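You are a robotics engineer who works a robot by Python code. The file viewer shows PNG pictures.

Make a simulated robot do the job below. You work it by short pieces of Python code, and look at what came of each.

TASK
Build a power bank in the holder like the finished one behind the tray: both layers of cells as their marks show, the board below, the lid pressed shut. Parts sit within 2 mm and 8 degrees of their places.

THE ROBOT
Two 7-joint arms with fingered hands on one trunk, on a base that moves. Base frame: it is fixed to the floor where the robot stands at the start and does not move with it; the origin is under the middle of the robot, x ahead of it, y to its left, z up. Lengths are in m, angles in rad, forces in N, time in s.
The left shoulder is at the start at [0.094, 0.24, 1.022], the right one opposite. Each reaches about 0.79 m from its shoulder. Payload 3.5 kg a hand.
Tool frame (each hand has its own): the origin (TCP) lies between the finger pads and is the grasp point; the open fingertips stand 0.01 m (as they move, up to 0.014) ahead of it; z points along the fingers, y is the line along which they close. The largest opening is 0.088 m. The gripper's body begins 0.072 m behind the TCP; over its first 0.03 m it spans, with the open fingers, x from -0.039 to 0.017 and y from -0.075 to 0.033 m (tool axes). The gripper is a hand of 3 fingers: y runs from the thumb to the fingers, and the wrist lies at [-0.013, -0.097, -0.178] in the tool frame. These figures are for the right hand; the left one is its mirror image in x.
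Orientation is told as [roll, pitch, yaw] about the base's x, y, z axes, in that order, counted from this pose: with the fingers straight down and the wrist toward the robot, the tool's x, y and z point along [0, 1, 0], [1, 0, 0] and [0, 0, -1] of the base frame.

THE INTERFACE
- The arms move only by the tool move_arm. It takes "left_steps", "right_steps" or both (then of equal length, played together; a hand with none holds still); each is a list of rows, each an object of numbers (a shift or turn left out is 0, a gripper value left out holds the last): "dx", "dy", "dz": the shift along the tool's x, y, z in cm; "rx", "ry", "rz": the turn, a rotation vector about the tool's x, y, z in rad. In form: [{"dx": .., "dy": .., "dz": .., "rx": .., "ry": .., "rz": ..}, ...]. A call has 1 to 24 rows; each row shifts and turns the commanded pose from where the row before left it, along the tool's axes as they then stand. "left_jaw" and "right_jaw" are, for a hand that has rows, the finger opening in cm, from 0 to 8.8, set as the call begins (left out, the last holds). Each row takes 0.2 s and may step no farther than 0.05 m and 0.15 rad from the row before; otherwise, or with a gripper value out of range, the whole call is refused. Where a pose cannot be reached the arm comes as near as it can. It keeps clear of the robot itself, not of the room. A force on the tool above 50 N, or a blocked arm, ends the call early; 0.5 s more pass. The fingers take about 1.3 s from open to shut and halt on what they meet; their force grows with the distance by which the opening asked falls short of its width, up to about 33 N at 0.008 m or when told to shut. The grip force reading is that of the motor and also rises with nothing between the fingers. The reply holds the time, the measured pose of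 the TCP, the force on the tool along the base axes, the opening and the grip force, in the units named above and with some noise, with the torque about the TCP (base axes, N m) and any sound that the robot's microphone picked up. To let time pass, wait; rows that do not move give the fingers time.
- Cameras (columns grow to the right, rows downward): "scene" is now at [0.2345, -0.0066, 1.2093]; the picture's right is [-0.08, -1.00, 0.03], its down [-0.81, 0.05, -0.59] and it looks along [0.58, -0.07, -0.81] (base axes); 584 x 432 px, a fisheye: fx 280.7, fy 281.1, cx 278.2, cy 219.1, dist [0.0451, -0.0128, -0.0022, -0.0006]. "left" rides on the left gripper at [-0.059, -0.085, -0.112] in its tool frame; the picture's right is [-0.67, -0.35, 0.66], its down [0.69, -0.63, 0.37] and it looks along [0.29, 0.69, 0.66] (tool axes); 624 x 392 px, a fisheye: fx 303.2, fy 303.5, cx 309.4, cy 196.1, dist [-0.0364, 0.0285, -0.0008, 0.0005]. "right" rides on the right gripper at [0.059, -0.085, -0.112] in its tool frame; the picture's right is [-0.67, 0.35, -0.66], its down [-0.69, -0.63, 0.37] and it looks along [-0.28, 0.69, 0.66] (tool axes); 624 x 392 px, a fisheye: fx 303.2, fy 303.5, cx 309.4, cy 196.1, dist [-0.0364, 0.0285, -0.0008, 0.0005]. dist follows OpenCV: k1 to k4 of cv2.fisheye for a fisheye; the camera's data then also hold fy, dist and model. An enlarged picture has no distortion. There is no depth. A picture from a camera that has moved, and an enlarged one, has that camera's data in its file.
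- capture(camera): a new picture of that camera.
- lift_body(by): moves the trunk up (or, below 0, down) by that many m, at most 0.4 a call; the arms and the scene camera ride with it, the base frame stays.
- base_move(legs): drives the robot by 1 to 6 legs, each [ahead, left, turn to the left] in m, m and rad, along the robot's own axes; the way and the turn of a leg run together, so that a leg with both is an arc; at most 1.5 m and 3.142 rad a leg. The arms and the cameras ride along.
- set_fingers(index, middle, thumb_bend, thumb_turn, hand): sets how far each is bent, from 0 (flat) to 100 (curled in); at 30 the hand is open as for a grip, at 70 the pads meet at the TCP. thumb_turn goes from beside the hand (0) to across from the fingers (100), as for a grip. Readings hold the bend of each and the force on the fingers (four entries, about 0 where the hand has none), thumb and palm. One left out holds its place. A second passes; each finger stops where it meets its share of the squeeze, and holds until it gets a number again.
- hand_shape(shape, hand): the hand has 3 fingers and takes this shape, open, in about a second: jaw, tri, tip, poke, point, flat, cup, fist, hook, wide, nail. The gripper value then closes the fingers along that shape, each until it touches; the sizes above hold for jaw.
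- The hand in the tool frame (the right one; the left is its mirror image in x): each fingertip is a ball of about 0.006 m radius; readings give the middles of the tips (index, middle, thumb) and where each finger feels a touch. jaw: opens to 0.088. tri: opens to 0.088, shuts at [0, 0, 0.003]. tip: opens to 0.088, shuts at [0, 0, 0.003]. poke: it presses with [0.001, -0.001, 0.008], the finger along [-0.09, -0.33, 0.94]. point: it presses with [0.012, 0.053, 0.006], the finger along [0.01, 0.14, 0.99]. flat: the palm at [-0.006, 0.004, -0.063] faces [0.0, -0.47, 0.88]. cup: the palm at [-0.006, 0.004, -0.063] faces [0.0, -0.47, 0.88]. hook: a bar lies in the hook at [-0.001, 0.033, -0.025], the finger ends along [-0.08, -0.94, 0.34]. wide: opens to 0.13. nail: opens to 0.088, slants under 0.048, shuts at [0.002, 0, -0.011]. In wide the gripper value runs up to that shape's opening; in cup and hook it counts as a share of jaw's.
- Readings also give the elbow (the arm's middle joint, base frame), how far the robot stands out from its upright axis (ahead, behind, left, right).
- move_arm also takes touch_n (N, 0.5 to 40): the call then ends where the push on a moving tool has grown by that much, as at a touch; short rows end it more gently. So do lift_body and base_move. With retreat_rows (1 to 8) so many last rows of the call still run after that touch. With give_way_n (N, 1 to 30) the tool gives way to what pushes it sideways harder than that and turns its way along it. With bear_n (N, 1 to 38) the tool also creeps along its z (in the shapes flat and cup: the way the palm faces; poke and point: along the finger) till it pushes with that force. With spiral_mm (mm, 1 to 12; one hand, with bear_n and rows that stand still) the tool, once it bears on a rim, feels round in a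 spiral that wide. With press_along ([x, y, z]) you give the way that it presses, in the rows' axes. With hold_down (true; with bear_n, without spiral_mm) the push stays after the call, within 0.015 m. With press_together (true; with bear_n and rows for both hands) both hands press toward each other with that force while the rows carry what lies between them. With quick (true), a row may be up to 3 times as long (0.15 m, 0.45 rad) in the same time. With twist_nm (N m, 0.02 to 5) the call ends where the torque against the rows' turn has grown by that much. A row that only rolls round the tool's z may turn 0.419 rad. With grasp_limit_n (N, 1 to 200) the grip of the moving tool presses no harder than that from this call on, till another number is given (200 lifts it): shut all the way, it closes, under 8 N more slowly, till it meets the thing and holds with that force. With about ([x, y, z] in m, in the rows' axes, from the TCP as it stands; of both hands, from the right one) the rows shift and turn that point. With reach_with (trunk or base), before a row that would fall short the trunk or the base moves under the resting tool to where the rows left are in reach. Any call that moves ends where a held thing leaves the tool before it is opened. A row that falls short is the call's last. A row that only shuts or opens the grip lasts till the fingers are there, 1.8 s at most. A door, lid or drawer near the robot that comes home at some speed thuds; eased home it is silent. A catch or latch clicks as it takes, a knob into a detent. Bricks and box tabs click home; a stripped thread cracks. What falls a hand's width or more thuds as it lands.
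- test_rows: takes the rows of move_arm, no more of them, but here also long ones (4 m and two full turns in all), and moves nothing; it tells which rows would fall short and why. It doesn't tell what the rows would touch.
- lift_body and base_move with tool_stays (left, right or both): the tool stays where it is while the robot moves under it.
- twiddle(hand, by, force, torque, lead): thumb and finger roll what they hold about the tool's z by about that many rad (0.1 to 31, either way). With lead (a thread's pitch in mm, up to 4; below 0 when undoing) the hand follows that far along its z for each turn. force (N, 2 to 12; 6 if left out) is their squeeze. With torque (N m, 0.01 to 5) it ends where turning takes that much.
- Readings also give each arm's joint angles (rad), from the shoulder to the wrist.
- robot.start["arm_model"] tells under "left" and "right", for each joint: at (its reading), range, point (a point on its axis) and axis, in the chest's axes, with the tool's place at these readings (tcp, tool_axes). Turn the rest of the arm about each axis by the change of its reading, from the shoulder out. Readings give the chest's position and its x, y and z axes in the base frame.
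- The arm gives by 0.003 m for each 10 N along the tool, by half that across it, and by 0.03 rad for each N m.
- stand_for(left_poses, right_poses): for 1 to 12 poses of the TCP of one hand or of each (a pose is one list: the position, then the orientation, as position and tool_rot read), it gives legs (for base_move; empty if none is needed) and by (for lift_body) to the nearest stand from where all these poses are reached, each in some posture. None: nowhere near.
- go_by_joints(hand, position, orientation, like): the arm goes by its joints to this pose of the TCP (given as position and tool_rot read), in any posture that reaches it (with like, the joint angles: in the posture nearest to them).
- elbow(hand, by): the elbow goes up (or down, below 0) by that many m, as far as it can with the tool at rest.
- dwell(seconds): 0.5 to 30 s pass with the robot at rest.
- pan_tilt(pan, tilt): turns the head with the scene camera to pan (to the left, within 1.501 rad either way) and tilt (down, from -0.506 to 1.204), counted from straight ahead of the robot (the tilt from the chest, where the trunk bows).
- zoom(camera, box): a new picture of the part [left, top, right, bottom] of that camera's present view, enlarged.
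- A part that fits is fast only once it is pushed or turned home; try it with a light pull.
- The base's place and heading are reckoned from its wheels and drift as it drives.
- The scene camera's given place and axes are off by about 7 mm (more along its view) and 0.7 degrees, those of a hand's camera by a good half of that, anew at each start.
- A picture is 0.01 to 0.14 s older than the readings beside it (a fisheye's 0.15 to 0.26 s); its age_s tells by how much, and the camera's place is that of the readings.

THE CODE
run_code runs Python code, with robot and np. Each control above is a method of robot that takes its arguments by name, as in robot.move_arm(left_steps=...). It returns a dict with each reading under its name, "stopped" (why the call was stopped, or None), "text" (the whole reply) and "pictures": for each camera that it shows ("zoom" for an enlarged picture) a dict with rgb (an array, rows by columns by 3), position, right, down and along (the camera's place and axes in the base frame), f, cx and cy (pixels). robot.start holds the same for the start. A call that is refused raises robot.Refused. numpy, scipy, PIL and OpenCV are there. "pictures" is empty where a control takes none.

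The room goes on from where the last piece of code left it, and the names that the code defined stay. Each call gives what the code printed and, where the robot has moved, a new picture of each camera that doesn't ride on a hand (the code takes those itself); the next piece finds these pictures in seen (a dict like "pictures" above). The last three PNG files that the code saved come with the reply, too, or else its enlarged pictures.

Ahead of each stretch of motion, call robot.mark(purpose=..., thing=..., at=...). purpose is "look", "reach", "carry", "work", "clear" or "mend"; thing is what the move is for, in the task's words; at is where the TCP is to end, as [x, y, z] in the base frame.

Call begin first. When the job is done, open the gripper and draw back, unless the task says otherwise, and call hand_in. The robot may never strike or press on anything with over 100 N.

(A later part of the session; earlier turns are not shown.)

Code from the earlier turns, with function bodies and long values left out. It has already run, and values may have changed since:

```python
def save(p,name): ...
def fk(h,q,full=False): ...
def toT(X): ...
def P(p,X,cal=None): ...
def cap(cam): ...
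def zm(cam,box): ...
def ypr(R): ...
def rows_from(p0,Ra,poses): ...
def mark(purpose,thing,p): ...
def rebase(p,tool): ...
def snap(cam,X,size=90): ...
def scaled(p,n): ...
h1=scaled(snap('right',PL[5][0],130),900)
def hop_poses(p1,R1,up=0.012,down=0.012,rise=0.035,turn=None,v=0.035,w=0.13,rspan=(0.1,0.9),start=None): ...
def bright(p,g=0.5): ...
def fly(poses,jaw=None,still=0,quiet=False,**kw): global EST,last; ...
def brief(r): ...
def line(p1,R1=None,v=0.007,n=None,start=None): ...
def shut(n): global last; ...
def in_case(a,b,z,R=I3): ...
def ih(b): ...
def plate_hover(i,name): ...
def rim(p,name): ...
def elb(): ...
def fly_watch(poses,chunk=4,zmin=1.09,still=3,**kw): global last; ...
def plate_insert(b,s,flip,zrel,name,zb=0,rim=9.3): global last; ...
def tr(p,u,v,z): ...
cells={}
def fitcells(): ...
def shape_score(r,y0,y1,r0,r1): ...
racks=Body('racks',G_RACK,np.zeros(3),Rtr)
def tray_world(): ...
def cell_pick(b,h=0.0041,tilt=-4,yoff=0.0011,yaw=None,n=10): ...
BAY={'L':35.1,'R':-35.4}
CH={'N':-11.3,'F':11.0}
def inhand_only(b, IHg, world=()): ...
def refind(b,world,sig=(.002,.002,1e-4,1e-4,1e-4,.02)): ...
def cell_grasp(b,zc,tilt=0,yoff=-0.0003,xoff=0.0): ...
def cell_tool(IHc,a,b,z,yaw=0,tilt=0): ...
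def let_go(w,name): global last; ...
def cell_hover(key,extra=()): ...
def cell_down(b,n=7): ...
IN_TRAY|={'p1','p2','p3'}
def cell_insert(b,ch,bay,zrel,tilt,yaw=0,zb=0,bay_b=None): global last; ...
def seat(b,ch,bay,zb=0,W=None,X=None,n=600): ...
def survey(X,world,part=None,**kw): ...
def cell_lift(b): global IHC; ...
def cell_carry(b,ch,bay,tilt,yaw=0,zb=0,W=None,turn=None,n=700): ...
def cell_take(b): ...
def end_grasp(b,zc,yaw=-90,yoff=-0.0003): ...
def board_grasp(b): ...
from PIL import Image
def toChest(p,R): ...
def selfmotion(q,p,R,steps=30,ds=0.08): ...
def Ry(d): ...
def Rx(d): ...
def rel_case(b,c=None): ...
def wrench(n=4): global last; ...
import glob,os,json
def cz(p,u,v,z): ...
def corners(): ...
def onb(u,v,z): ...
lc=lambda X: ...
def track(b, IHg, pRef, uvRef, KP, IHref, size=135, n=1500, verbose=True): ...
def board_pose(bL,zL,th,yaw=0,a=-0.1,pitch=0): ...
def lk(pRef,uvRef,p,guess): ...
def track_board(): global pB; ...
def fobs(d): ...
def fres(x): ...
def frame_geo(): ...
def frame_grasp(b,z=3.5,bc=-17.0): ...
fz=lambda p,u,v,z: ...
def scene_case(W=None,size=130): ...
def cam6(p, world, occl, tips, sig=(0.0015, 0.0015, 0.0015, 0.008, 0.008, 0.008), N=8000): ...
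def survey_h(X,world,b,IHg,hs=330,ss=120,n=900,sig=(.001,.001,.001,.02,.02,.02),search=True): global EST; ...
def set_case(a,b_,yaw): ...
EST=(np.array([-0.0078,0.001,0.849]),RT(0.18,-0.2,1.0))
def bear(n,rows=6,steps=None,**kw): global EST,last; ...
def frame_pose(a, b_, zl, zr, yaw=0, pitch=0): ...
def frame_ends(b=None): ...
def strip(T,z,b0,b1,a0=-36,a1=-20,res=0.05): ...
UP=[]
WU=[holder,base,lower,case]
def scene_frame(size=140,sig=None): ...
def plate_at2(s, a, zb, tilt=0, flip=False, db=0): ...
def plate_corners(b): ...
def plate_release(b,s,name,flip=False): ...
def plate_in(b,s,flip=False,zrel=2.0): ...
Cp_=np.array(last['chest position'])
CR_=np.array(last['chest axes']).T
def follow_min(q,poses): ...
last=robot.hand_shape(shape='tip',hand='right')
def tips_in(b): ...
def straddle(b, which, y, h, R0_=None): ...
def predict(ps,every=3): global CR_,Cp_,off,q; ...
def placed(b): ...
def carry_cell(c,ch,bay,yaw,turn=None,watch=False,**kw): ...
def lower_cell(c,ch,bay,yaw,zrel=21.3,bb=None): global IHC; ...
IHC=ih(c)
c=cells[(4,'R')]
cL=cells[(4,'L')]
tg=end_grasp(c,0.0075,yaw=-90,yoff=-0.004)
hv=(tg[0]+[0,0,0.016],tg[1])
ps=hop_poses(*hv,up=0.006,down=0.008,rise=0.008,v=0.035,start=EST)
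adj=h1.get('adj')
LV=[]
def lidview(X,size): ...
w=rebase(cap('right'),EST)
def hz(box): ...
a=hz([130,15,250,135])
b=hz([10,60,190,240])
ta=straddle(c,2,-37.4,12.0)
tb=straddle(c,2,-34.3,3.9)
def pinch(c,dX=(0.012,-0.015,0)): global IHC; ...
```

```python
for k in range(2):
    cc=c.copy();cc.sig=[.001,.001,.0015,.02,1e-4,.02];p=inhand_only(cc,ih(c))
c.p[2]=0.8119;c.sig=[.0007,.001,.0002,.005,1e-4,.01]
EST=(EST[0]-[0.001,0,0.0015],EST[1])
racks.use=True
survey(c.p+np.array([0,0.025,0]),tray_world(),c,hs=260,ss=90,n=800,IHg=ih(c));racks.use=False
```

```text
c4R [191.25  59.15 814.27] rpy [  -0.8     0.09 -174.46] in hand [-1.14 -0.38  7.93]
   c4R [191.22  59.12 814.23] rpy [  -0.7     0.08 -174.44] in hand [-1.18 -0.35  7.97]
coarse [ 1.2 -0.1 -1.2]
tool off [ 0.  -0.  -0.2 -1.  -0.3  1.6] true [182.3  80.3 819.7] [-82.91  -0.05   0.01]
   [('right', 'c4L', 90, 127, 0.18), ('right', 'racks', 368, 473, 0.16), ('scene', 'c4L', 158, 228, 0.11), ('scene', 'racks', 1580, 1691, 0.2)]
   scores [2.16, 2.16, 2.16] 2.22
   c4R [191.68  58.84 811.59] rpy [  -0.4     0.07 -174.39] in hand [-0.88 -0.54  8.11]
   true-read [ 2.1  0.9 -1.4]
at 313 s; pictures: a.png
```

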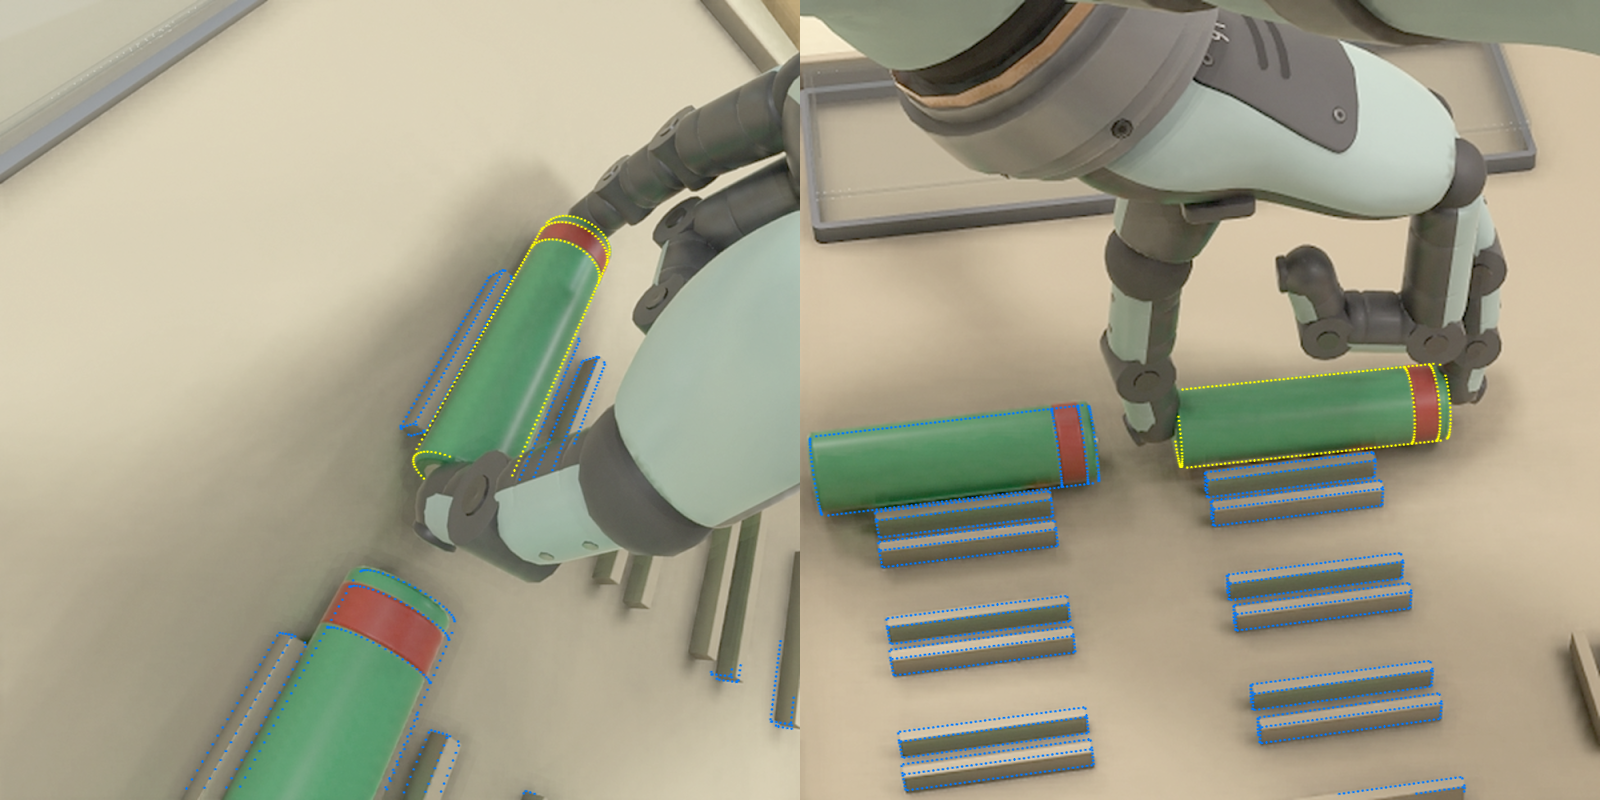

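```python
IHC=ih(c);EST=(EST[0]-[0.0008,0,-0.0005],EST[1])
carry_cell(c,'N','L',-90)
```

```text
t 317.6 read [-21.3  52.4 870.3] [-88.9   0.1   0.6] est [-20.3  53.8 873.8] F [ 0.4  0.3 -0.2] w 0.0622 g 9.9 ff [8.1, 0.1, 0.0, 0.0, 8.2, 0.0] 
   > right_mean force: [0.31, -0.11, -0.73]
   > right_touch: [[-0.0004, 0.0315, 0.0042], -, [0.0001, -0.0324, 0.0024]]
   > stops so far: 1
[-0.0418 -0.1298  1.1322]
coarse [-3.5 -2.3 -1. ]
tool off [-0.3 -0.5 -0.9  9.4 -3.4 -4.1] true [-23.8  50.7 869.9] [-89.02   0.1    0.2 ]
   [('right', 'holder', 237, 250, 0.13), ('right', 'base', 488, 529, 0.18), ('right', 'frame', 1901, 2005, 0.09), ('scene', 'holder', 235, 245, 0.11), ('scene', 'base', 419, 443, 0.13), ('scene', 'frame', 1156, 1300, 0.12)]
   frame [ -0.2    0.23 833.72] rpy [ 0.01  0.2  -0.27] sd [0.03 0.03 0.08] [0.03 0.03 0.02]
   scores [2.12, 2.12, 2.12] 2.13
   c4R [-15.25  33.13 862.29] rpy [ -1.1    0.26 179.2 ] in hand [-1.39 -1.31  7.6 ]
   true-read [-2.5 -1.7 -0.4]
   c4R in frame [-15.31  32.83  28.51] rpy [ -1.1    0.45 179.46]
at 318 s; pictures: scene, a.png
```

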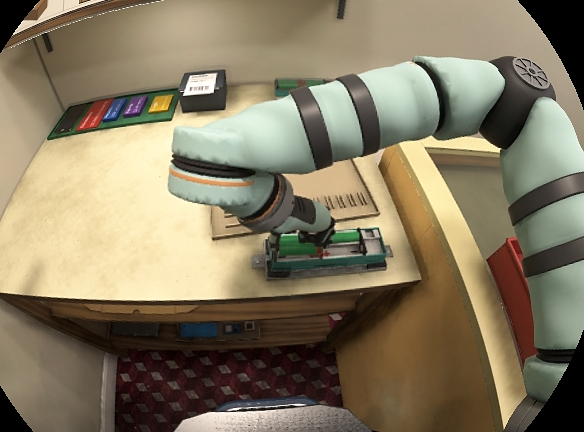

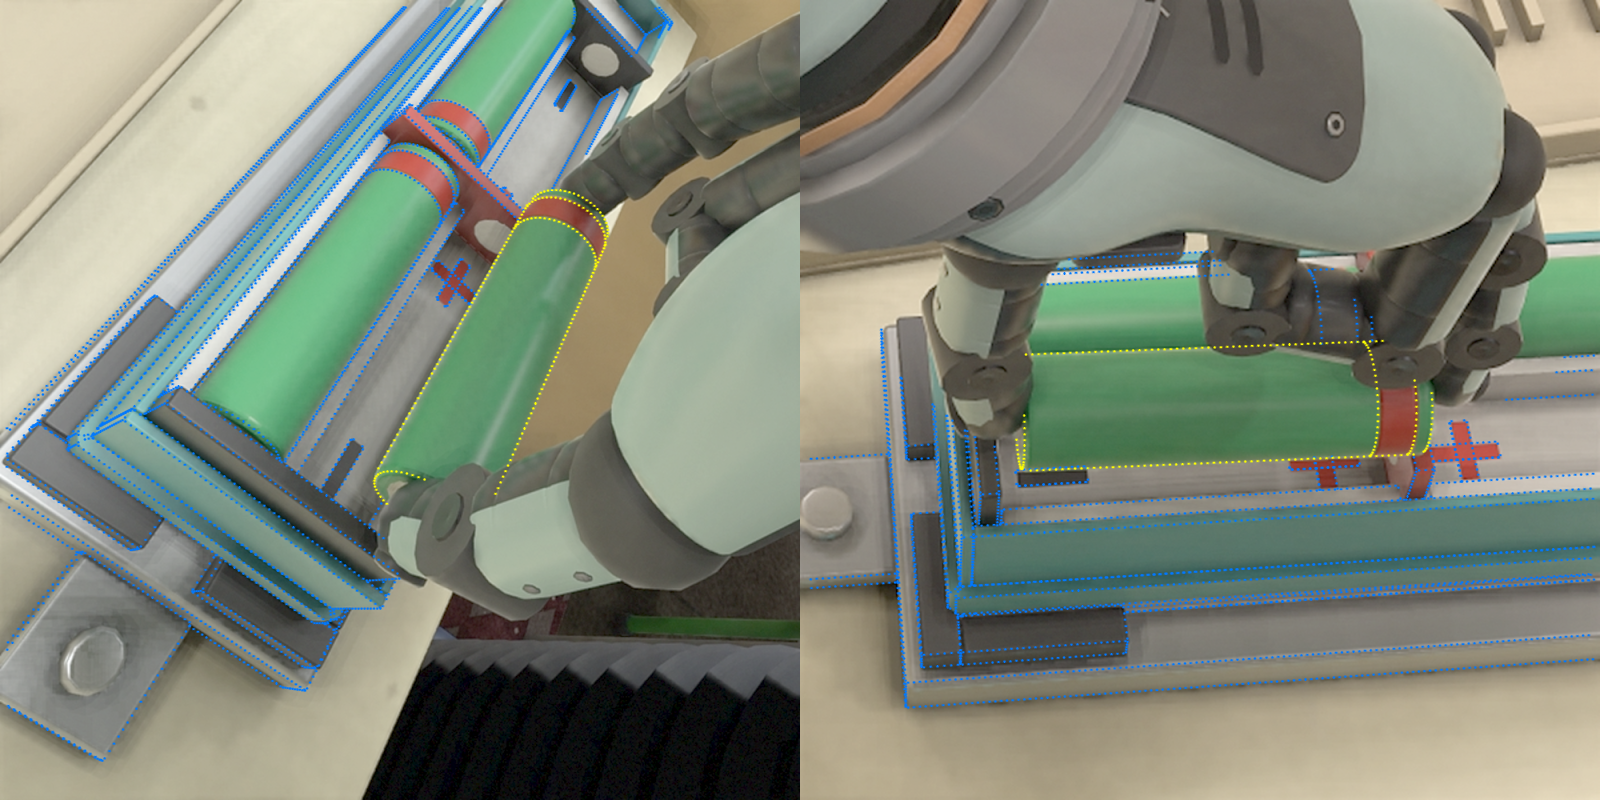

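```python
lower_cell(c,'N','L',-90,bb=34.8,zrel=21.0)
```

```text
t 319.0 read [-17.3  54.8 863.3] [-88.4  -1.1   0.4] est [-19.8  52.9 862.4] F [0.1 0.4 0.2] w 0.0625 g 9.7 ff [8.2, 0.0, 0.0, 0.0, 8.0, 0.0] 
   > right_touch: [[-0.0008, 0.0325, 0.0041], -, [0.0003, -0.0335, 0.0027]]
   > stops so far: 1
coarse [-1.3 -0.2  1.3]
tool off [ 0.  -0.1  0.   0.3 -2.1 -1.3] true [-20.1  53.3 864. ] [-88.56  -0.98   0.11]
   [('right', 'holder', 207, 221, 0.13), ('right', 'base', 456, 481, 0.18), ('right', 'frame', 1727, 1798, 0.08), ('scene', 'holder', 225, 237, 0.11), ('scene', 'base', 380, 417, 0.13), ('scene', 'frame', 1183, 1318, 0.12)]
   frame [ -0.18   0.22 833.69] rpy [ 0.    0.2  -0.25] sd [0.03 0.03 0.08] [0.03 0.03 0.02]
   scores [2.11, 2.11, 2.11] 2.1
   c4R [-11.04  35.55 856.82] rpy [ -1.26   0.19 179.11] in hand [-0.95 -1.31  7.13]
   true-read [-2.8 -1.5  0.7]
   c4R in frame [-11.1   35.28  23.09] rpy [ -1.26   0.39 179.36]
at 319 s; pictures: scene, a.png
```

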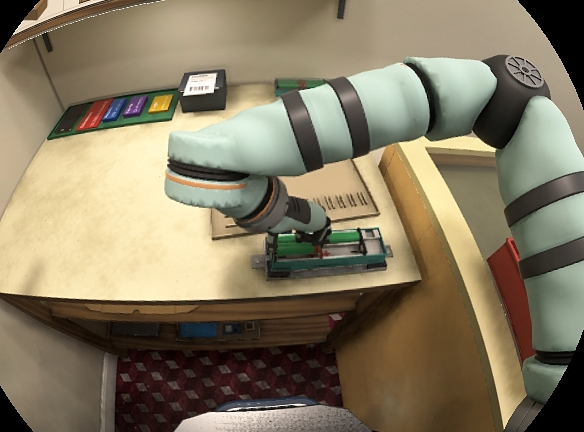

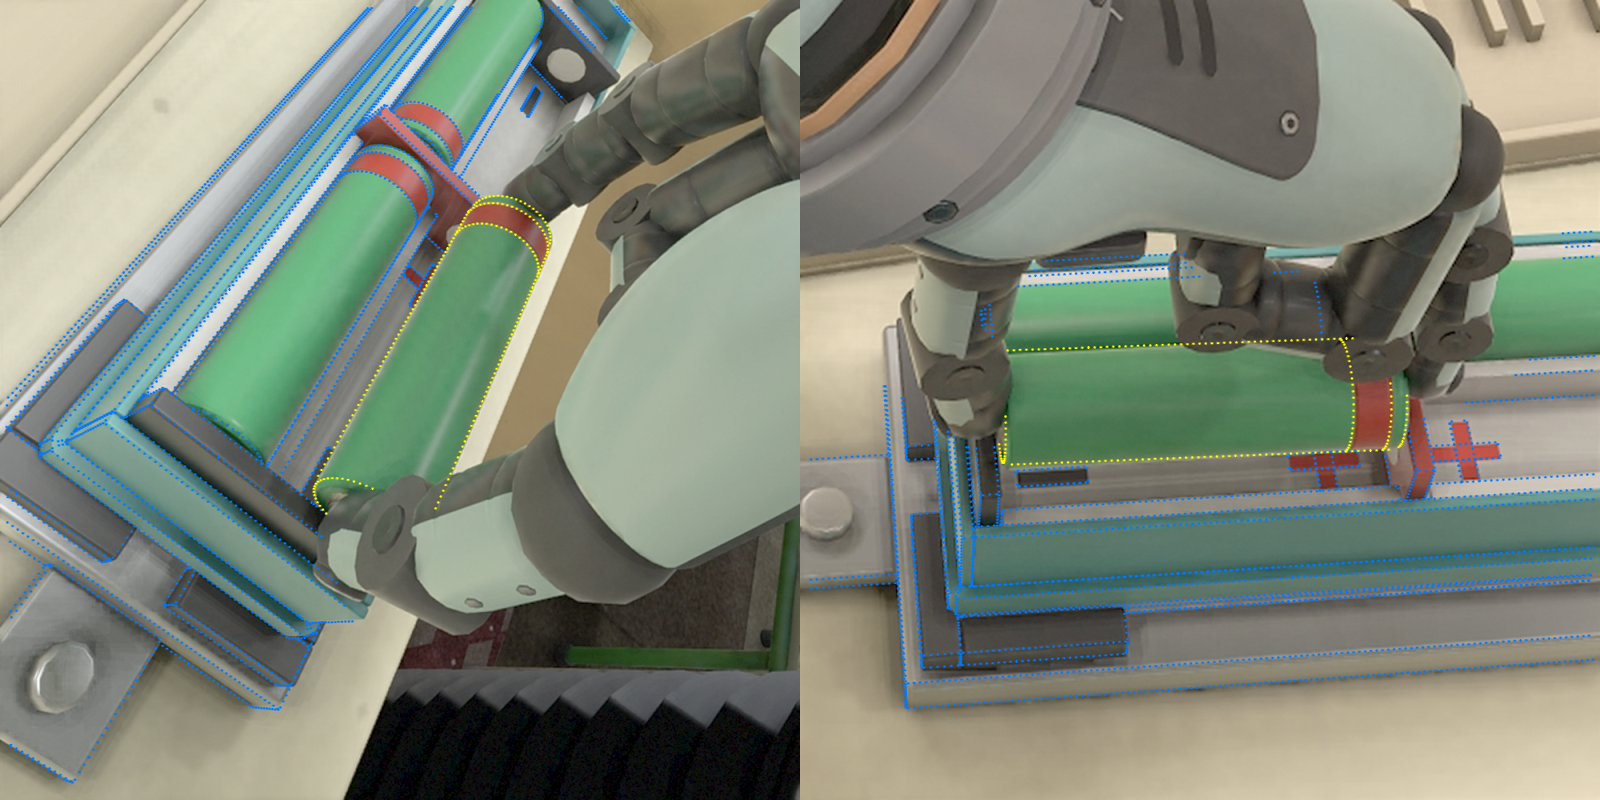

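```python
fly(line(EST[0]-[0,0,0.0014],n=1),touch_n=3)
let_go(7.9,'cell')
seat(c,'N','L',W=WU+UP,n=800);rel_case(c)
```

```text
t 319.7 read [-17.   54.5 861.9] [-88.4  -1.1   0.4] est [-20.1  53.3 862.6] F [-0.4  0.4 -0.6] w 0.0625 g 10.3 ff [8.3, 0.1, 0.1, 0.0, 8.1, 0.1] 
   > right_touch: [[-0.0012, 0.0319, 0.004], -, [-0.0005, -0.0317, 0.0026]]
   > stops so far: 1
t 321.5 read [-17.1  54.5 862.2] [-88.4  -1.1   0.4] est [-20.1  53.3 862.6] F [ 0.2  0.8 -0.6] w 0.0795 g 0.0 ff [0.1, 0.0, 0.0, 0.1, 0.1, 0.0] 
   > right_mean force: [-0.01, 0.22, -0.18]
   > stops so far: 1
coarse [ 0.4 -0.8 -1.8]
tool off [ 0.1  0.   0.  -0.1 -3.6 -0. ] true [-19.   52.6 860.6] [-88.56  -0.99   0.31]
   [('right', 'holder', 149, 156, 0.04), ('right', 'base', 304, 320, 0.09), ('right', 'frame', 1608, 1694, 0.07), ('right', 'c4R', 164, 192, 0.13), ('scene', 'holder', 202, 211, 0.11), ('scene', 'base', 337, 356, 0.11), ('scene', 'frame', 1061, 1203, 0.12), ('scene', 'c4R', 219, 249, 0.11)]
   frame [ -0.12   0.25 833.67] rpy [ 0.01  0.19 -0.23] sd [0.03 0.03 0.08] [0.03 0.03 0.03]
   c4R [-10.92  35.17 842.55] rpy [  -0.08   -0.2  -179.92] sd [0.05 0.05 0.1 ] [0.15 0.01 0.1 ]
   true-read [-1.9 -1.9 -1.6]
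   c4R in frame [-10.97  34.88   8.84] rpy [  -0.07   -0.01 -179.68]
at 322 s; pictures: scene, a.png
```

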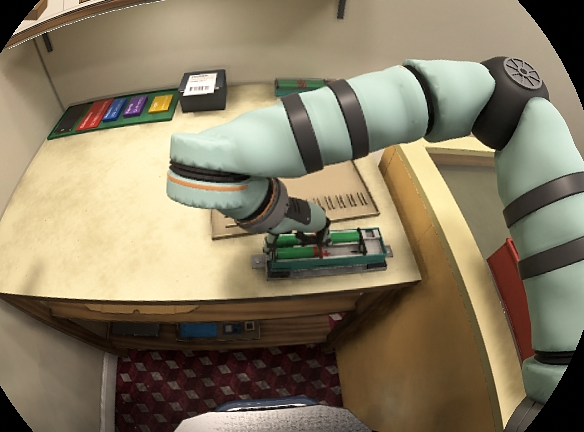

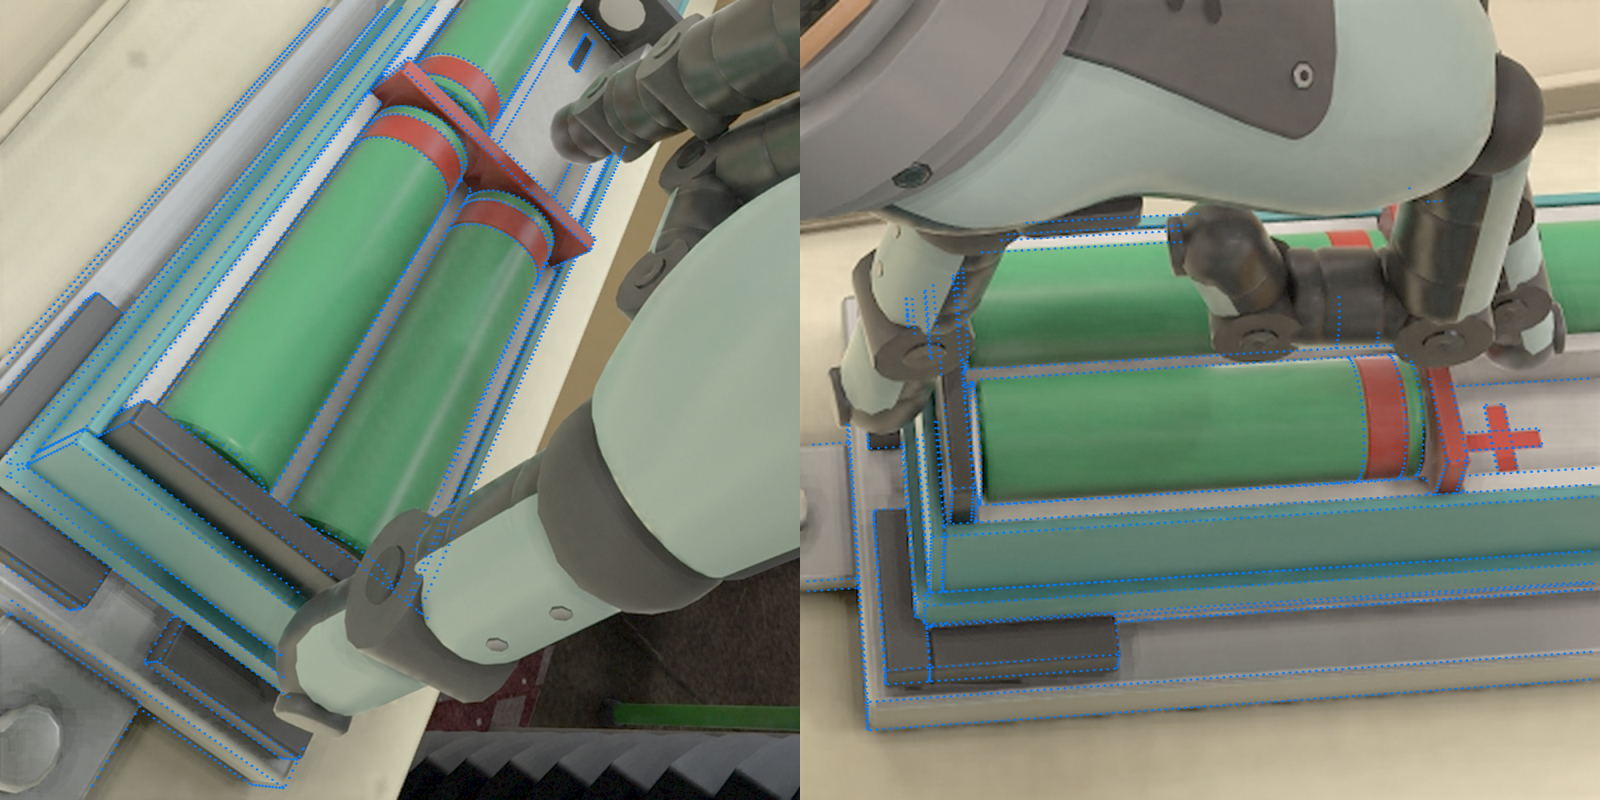

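```python
placed(c)
c=cells[(4,'L')]
tg=end_grasp(c,0.0075,yaw=90,yoff=0.002);hv=(tg[0]+[0,0,0.017],tg[1]);print(hv[0]*1e3,ypr(hv[1]))
ps=hop_poses(*hv,up=0.012,down=0.010,rise=0.02,turn=-174.5,v=0.035,w=0.14,rspan=(0.0,0.92),start=EST)
print(len(ps));o=predict(ps,2)
r=robot.test_rows(right_steps=rows_from(*EST,ps[::2]+[ps[-1]]));print(r['text'] if isinstance(r,dict) else r)
```

```text
[170.3019 162.0409 836.4   ] [97.1877  0.      0.    ]
28
0 -89.0 [ 2.12  0.59 -1.62  1.87 -2.24  2.45 -0.88] [-0.042 -0.125  1.13 ] [-0.038  0.149  1.043]
2 -93.0 [ 2.13  0.6  -1.6   1.84 -2.22  2.48 -0.86] [-0.043 -0.125  1.132] [-0.031  0.15   1.052]
4 -108.0 [ 2.09  0.59 -1.57  1.72 -2.18  2.56 -0.75] [-0.04  -0.125  1.121] [0.002 0.152 1.056]
6 -124.0 [ 2.05  0.57 -1.53  1.57 -2.14  2.62 -0.63] [-0.036 -0.123  1.108] [0.038 0.15  1.06 ]
8 -139.0 [ 2.    0.55 -1.48  1.41 -2.12  2.66 -0.5 ] [-0.033 -0.12   1.093] [0.077 0.144 1.062]
10 -154.0 [ 1.95  0.51 -1.41  1.24 -2.12  2.69 -0.36] [-0.031 -0.113  1.076] [0.114 0.135 1.064]
12 -170.0 [ 1.89  0.46 -1.31  1.06 -2.13  2.68 -0.19] [-0.03  -0.103  1.059] [0.147 0.123 1.064]
14 175.0 [ 1.85  0.4  -1.18  0.89 -2.15  2.64  0.02] [-0.03  -0.091  1.043] [0.174 0.11  1.063]
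16 160.0 [ 1.81  0.34 -1.03  0.75 -2.18  2.54  0.26] [-0.031 -0.078  1.03 ] [0.194 0.097 1.061]
18 144.0 [ 1.77  0.3  -0.86  0.66 -2.22  2.39  0.55] [-0.033 -0.07   1.02 ] [0.206 0.085 1.057]
20 129.0 [ 1.72  0.28 -0.7   0.66 -2.26  2.21  0.88] [-0.034 -0.071  1.006] [0.209 0.075 1.052]
22 114.0 [ 1.64  0.28 -0.58  0.76 -2.31  2.04  1.23] [-0.036 -0.08   0.985] [0.204 0.067 1.045]
24 98.0 [ 1.55  0.28 -0.49  0.92 -2.41  1.9   1.58] [-0.041 -0.091  0.959] [0.189 0.063 1.037]
26 97.0 [ 1.53  0.26 -0.49  0.88 -2.41  1.86  1.58] [-0.043 -0.087  0.952] [0.192 0.065 1.02 ]
27 97.0 [ 1.53  0.25 -0.49  0.88 -2.41  1.85  1.58] [-0.043 -0.087  0.95 ] [0.192 0.065 1.016]
every row is in reach
right fingertips at the last pose, as now bent (base frame): [[0.672, 0.533, 0.834], [0.71, 0.503, 0.877], [0.732, 0.465, 0.834]]
at 322 s; pictures: scene
```

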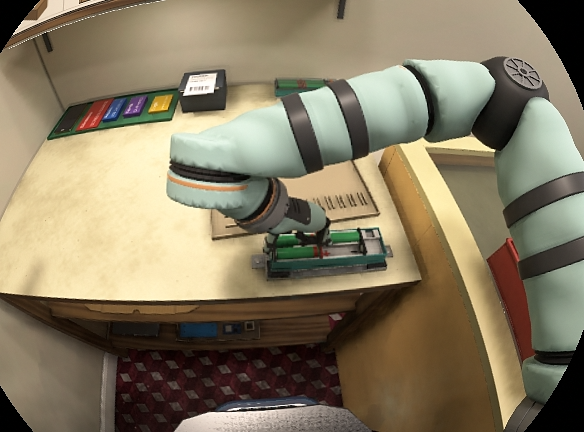

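```python
q_end=o[-1][0]
IHg=(np.array([0,0,0.0075]),tg[1].T@c.R)
t2=cell_tool(IHg,CH['N'],BAY['R'],34,-90,0)
ps2=hop_poses(*t2,up=0.02,down=0.006,rise=0.025,turn=173,v=0.016,w=0.12,rspan=(0.05,0.9),start=tg)
o2=follow_min(q_end,[tg]+ps2)
for k in range(0,len(o2),3): print(k,o2[k][0].round(2),o2[k][1].round(3),o2[k][2].round(3))
print(o2[-1][1]);print('shoulder',toT(Cp_+CR_@fk('right',q_end,True)[2][1]))
```

```text
0 [ 1.5   0.24 -0.49  0.87 -2.42  1.82  1.57] [-0.046 -0.086  0.941] [0.192 0.065 0.999]
3 [ 1.54  0.26 -0.49  0.9  -2.41  1.87  1.59] [-0.042 -0.088  0.955] [0.191 0.064 1.027]
6 [ 1.69  0.26 -0.61  0.67 -2.29  2.07  1.11] [-0.035 -0.072  0.996] [0.211 0.068 1.044]
9 [ 1.8   0.26 -0.81  0.52 -2.24  2.33  0.6 ] [-0.035 -0.058  1.026] [0.218 0.076 1.057]
12 [ 1.84  0.32 -1.04  0.61 -2.23  2.58  0.17] [-0.033 -0.069  1.039] [0.209 0.085 1.066]
15 [ 1.89  0.43 -1.25  0.86 -2.2   2.72 -0.16] [-0.03  -0.097  1.055] [0.185 0.094 1.072]
18 [ 1.94  0.55 -1.4   1.13 -2.17  2.75 -0.41] [-0.031 -0.124  1.079] [0.148 0.1   1.075]
21 [ 2.    0.65 -1.49  1.41 -2.17  2.72 -0.6 ] [-0.037 -0.148  1.102] [0.1   0.103 1.076]
24 [ 2.06  0.73 -1.55  1.67 -2.2   2.64 -0.76] [-0.044 -0.168  1.122] [0.048 0.1   1.074]
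27 [ 2.1   0.8  -1.59  1.9  -2.25  2.55 -0.89] [-0.053 -0.185  1.137] [-0.004  0.091  1.071]
30 [ 2.1   0.84 -1.6   2.06 -2.29  2.47 -0.94] [-0.057 -0.198  1.139] [-0.037  0.078  1.061]
[-0.0554 -0.1977  1.1345]
shoulder [-0.3325 -0.1179  1.0337]
at 322 s; pictures: none, as the robot has not moved
```

```python
mark('reach','cell',tg[0])
fly(ps[:18],jaw=7.1,quiet=True);print(elb())
if not last['stopped'] and elb()[2]>0.99:
    fly(ps[18:],still=3);print(elb(),last['right_fingertips'])
    racks.use=True
    survey(c.p+np.array([-0.012,-0.015,0]),tray_world(),hs=260,ss=90,n=800);tips_in(c)
```

```text
[-0.0317 -0.0694  1.0449]
t 328.8 read [172.6 164.2 836.4] [97.3  0.4  0.1] est [170.3 162.  836.4] F [ 0.4 -0.8 -0.4] w 0.0686 g 0.1 ff [0.1, 0.1, 0.1, 0.0, 0.0, 0.0] 
   > right_mean force: [-0.07, -0.03, 0.1]
   > stops so far: 1
[-0.0354 -0.1017  0.9855] [[0.0008, 0.0423, 0.0025], [-0.0077, -0.0034, -0.039], [0.0001, -0.0424, 0.0016]]
coarse [2.  4.4 0.2]
tool off [  0.3   0.2  -0.1 -11.1   5.7  -1.7] true [172.9 167.  836.1] [97.09  0.59  0.4 ]
   [('right', 'c4L', 187, 235, 0.24), ('right', 'racks', 1113, 1468, 0.21), ('scene', 'c4L', 156, 228, 0.09), ('scene', 'racks', 1853, 1919, 0.21)]
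   true-read [ 0.3  2.8 -0.3]
   index [ -2.75 -44.91  21.24] thumb [-3.31 39.78 23.  ]
at 329 s; pictures: scene, a.png
```

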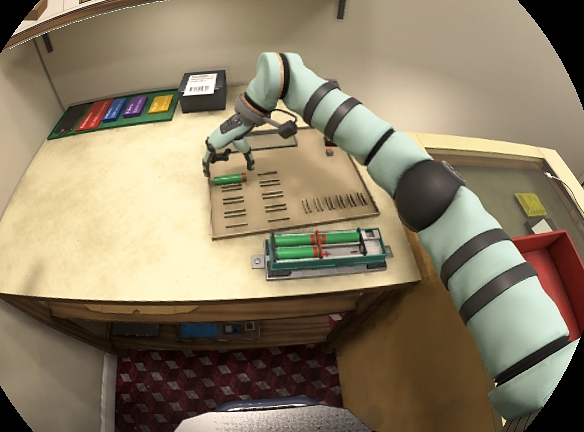

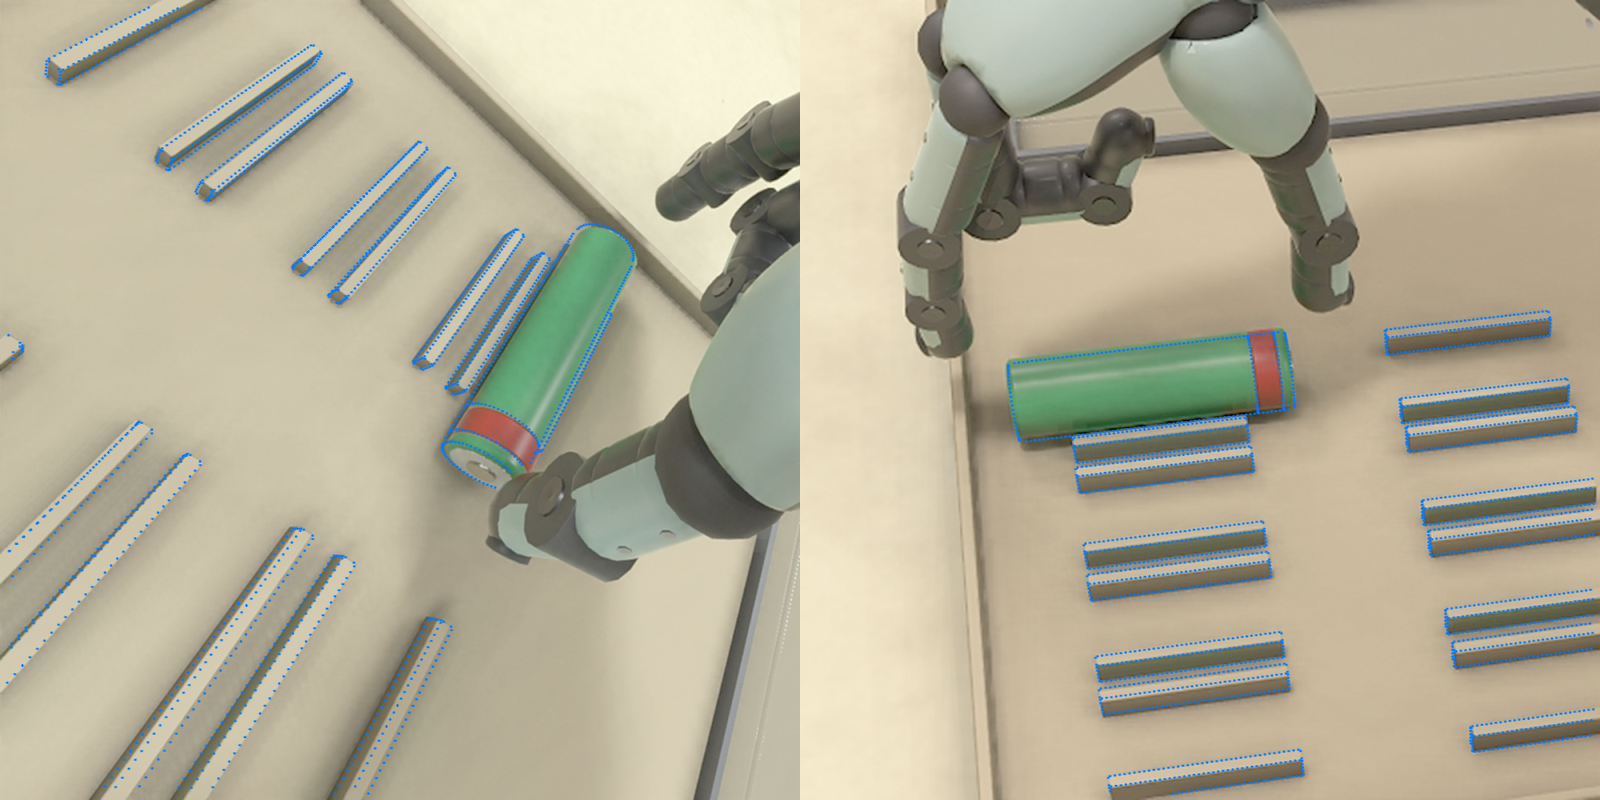

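```python
ta=straddle(c,0,-39.7,14);tb=straddle(c,0,-39.7,4.6)
fly(line(*ta,v=0.006)+line(*tb,v=0.005,start=ta),still=2,touch_n=4);print(elb())
survey(c.p+np.array([-0.012,-0.015,0]),tray_world(),hs=260,ss=90,n=800);tips_in(c)
```

```text
t 330.8 read [168.1 159.2 820.5] [97.3 -0.2 -0.5] est [170.5 161.5 818.5] F [ 0.9 -0.  -0.2] w 0.0686 g 0.0 ff [0.0, 0.0, 0.0, 0.0, 0.0, 0.0] 
   > right_mean force: [-0.15, -0.13, -0.32]
   > stops so far: 1
[-0.0387 -0.1116  0.9653]
coarse [0.1 0.3 0.2]
tool off [-0.1  0.2 -0.1 -3.7  4.7  6.3] true [168.9 161.2 819.4] [97.07  0.18  0.29]
   [('right', 'c4L', 174, 258, 0.26), ('right', 'racks', 1010, 1300, 0.24), ('scene', 'c4L', 157, 228, 0.09), ('scene', 'racks', 1848, 1921, 0.21)]
   true-read [ 0.9  2.  -1.1]
   index [  1.91 -39.6    4.83] thumb [ 1.38 45.09  5.99]
at 331 s; pictures: scene, a.png
```

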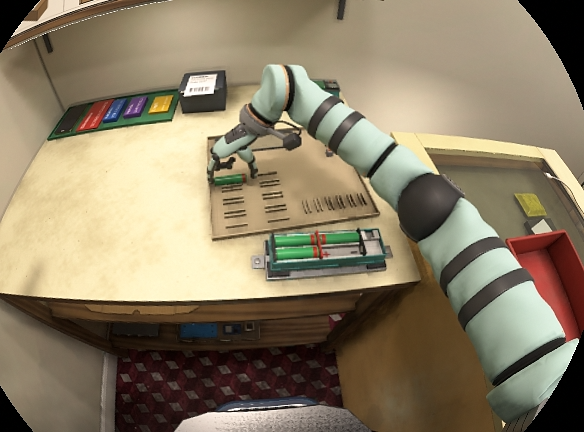

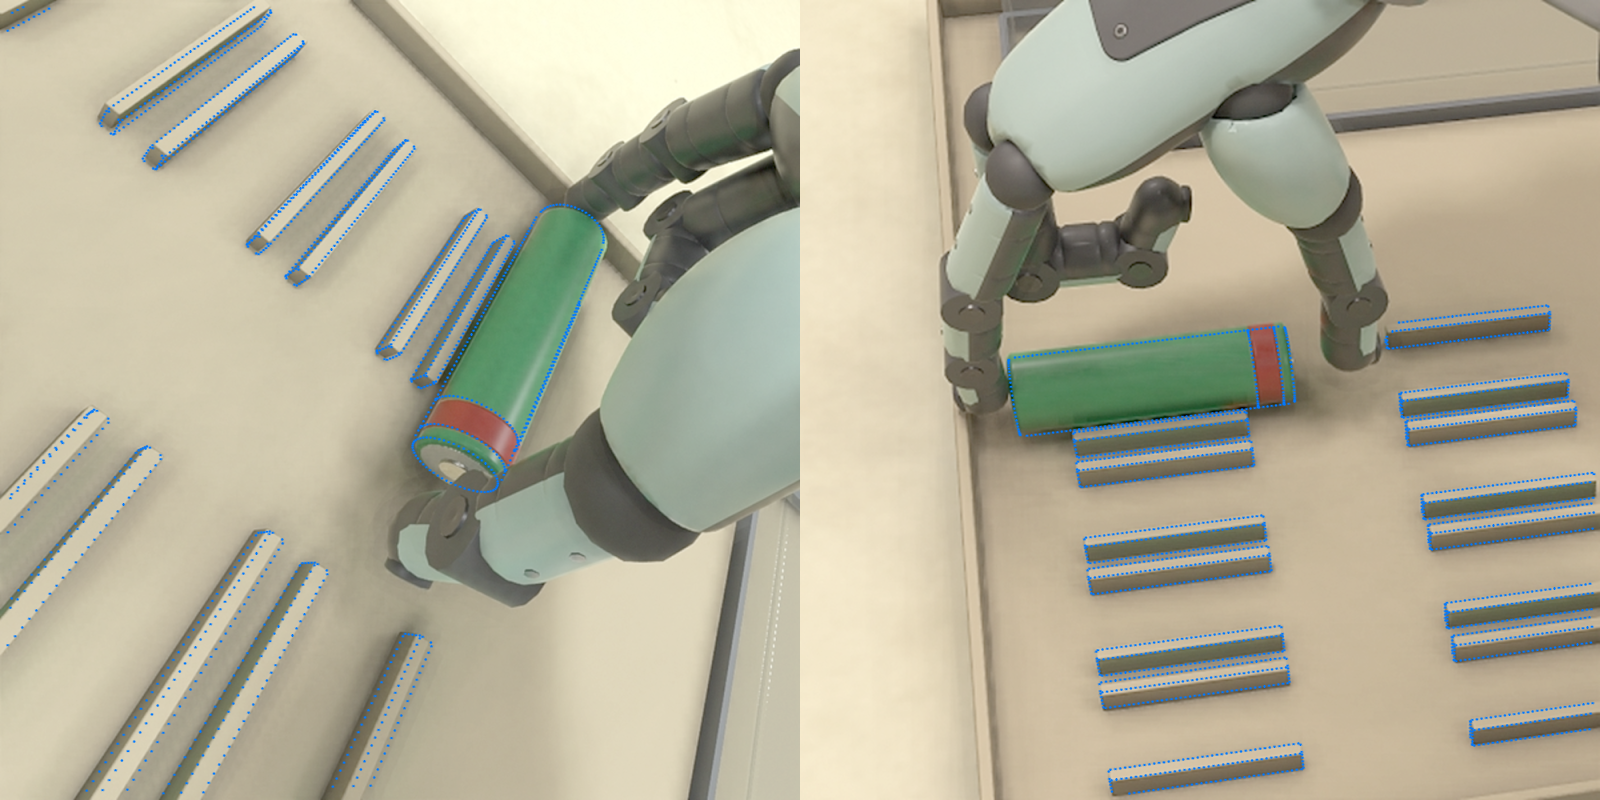

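```python
cc=c.copy();cc.sig=[.001,.001,.001,.005,1e-4,.01];p=inhand_only(cc,ih(c));o_=tips_in(cc)
cm=c.copy();cm.p=(c.p+cc.p)/2
t=straddle(cm,0,-39.6,4.8);print((t[0]-EST[0])*1e3)
fly(line(*t,n=1),still=1,touch_n=4)
shut(10);T=np.array(last['right_fingertips']);m=EST[0]+EST[1]@((T[0]+T[2])/2)
c.p=c.p+c.R[:,1]*((m-c.p)@c.R[:,1]);IN_TRAY.discard(c.name);c.sig=[.0007,.001,.0007,.01,1e-4,.01]
survey(c.p+np.array([-0.012,-0.015,0]),[racks],c,hs=260,ss=90,n=700,IHg=ih(c));IHC=ih(c)
```

```text
c4L [182.26 142.57 811.31] rpy [   0.04   -0.   -173.74] in hand [-2.18  2.94  8.03]
   index [  2.93 -39.37   5.45] thumb [ 2.27 45.32  6.55]
[ 2.0863  0.3595 -0.9059]
t 331.9 read [171.4 158.4 818.6] [96.7 -0.5 -0.5] est [171.  161.5 818.5] F [ 1.  -0.5  0.3] w 0.0686 g 0.1 ff [0.2, 0.0, 0.1, 0.1, 0.0, 0.1] 
   > stops so far: 1
t 333.1 read [172.3 158.9 820.7] [96.7 -0.4 -0.6] est [171.  161.5 818.5] F [-0.6 -0.   2.1] w 0.0609 g 10.1 ff [9.2, 0.0, 0.0, 0.0, 9.2, 0.1] 
   > right_mean force: [-0.15, 0.42, 0.68]
   > right_touch: [[-0.0001, 0.0312, 0.0034], -, [-0.0002, -0.0332, 0.0047]]
   > stops so far: 1
   tips [[0.0001, 0.0358, 0.0036], [-0.0068, -0.0031, -0.0441], [0.0006, -0.037, 0.0026]]
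coarse [ 0.4  1.1 -0.4]
tool off [ 0.  -0.2  0.4 -8.   0.9 -2.5] true [172.1 161.7 819.2] [96.57  0.45  0.1 ]
   [('right', 'racks', 1006, 1277, 0.26), ('scene', 'racks', 1926, 1988, 0.21)]
   scores [2.16, 2.16, 2.16] 2.2
   c4L [183.19 138.23 811.77] rpy [   0.1    -0.06 -173.83] in hand [ 0.58 -1.61  7.42]
   true-read [-0.2  2.9 -1.5]
at 333 s; pictures: scene, a.png
```

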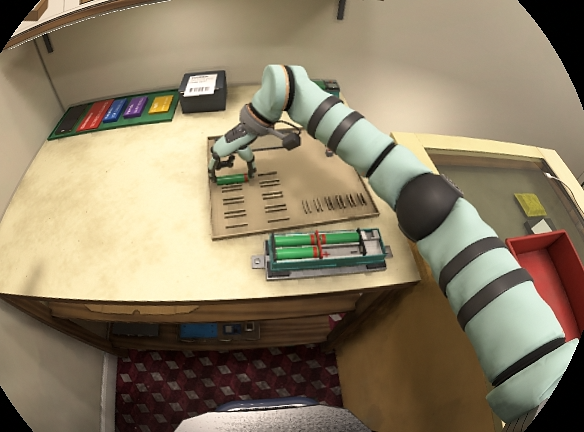

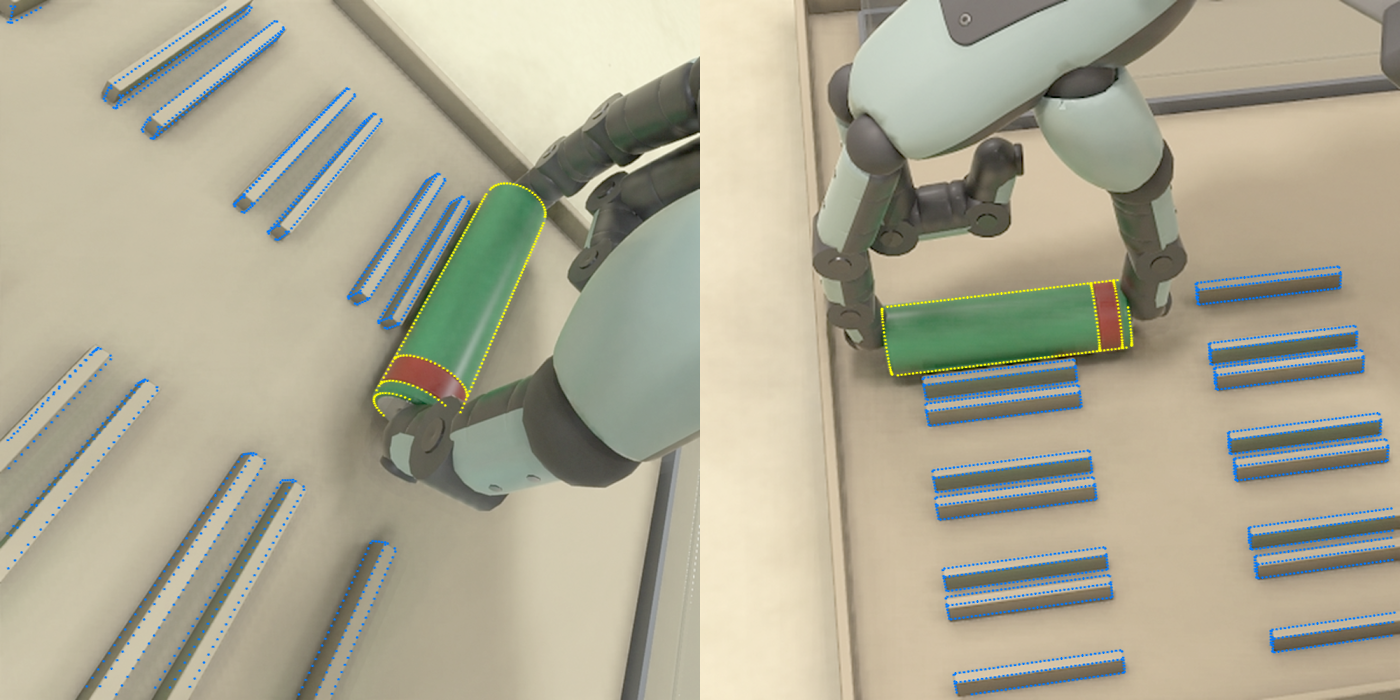

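```python
racks.use=False
tg=cell_tool(IHC,CH['N'],BAY['R'],34,-90,0)
ps=hop_poses(*tg,up=0.02,down=0.006,rise=0.028,turn=173.5,v=0.016,w=0.12,rspan=(0.05,0.9),start=EST)
o=predict(ps,4)
worst=min(x[1][2] for x in o if x[1][1]<-0.15);print('lowest elbow beyond v=-0.15',worst)
if worst>1.06:
    mark('carry','cell',cell_tool(IHC,CH['N'],BAY['R'],21.3,-90,0)[0])
    fly(ps,still=3);print(elb())
    c.sig=[.001,.001,.0015,.04,1e-4,.04]
    survey(in_case(CH['N']/2,BAY['R'],18)[0],WU+UP,c,hs=230,ss=85,n=800,IHg=IHC);rel_case(c)
```

```text
0 97.0 [ 1.59  0.35 -0.79  0.87 -2.05  1.64  1.68] [-0.037 -0.102  0.971] [0.193 0.067 1.006]
4 109.0 [ 1.71  0.34 -0.85  0.73 -1.97  1.83  1.36] [-0.032 -0.088  1.004] [0.206 0.068 1.039]
8 137.0 [ 1.85  0.29 -1.06  0.51 -1.92  2.21  0.66] [-0.034 -0.06   1.039] [0.218 0.077 1.058]
12 164.0 [ 1.91  0.38 -1.29  0.69 -1.95  2.5   0.14] [-0.032 -0.078  1.057] [0.202 0.088 1.07 ]
16 -169.0 [ 1.98  0.52 -1.47  1.04 -1.96  2.6  -0.24] [-0.032 -0.115  1.086] [0.161 0.098 1.076]
20 -142.0 [ 2.06  0.65 -1.58  1.41 -2.    2.57 -0.51] [-0.04  -0.146  1.117] [0.1   0.102 1.077]
24 -115.0 [ 2.14  0.76 -1.64  1.75 -2.07  2.48 -0.72] [-0.052 -0.171  1.143] [0.03  0.096 1.074]
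28 -90.0 [ 2.18  0.84 -1.68  2.04 -2.16  2.35 -0.88] [-0.062 -0.191  1.159] [-0.034  0.079  1.066]
30 -90.0 [ 2.15  0.84 -1.68  2.06 -2.18  2.33 -0.85] [-0.06  -0.193  1.15 ] [-0.037  0.076  1.054]
lowest elbow beyond v=-0.15 1.124221745084303
t 340.4 read [-22.3 -20.1 869.4] [-89.7   1.3   0.5] est [-21.  -17.8 875.1] F [-0.8 -0.5 -0.9] w 0.0594 g 10.1 ff [9.3, 0.0, 0.1, 0.1, 9.4, 0.0] 
   > right_mean force: [0.11, 0.19, -0.53]
   > right_touch: [[-0.0003, 0.0306, 0.0041], -, [0.0009, -0.0331, 0.0044]]
   > stops so far: 1
[-0.0622 -0.199   1.1501]
coarse [-0.7 -2.7 -2.2]
tool off [-0.1 -1.1 -0.4 11.6 -3.   0.1] true [-22.5 -21.7 869.1] [-89.83   1.03   0.17]
   [('right', 'holder', 115, 116, 0.16), ('right', 'base', 257, 269, 0.14), ('right', 'frame', 1648, 1760, 0.08), ('scene', 'holder', 99, 115, 0.19), ('scene', 'base', 292, 308, 0.16), ('scene', 'frame', 1258, 1396, 0.11)]
   frame [ -0.08   0.31 833.72] rpy [-0.    0.19 -0.26] sd [0.04 0.08 0.09] [0.03 0.03 0.02]
   scores [1.88, 1.88, 1.88] 1.91
   c4L [-12.32 -37.87 861.7 ] rpy [ 0.4  -0.14 -0.46] in hand [ 1.24 -2.64  7.43]
   true-read [-0.2 -1.6 -0.3]
   c4L in frame [-12.16 -38.24  27.94] rpy [ 0.4  -0.32 -0.2 ]
at 340 s; pictures: scene, a.png
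```

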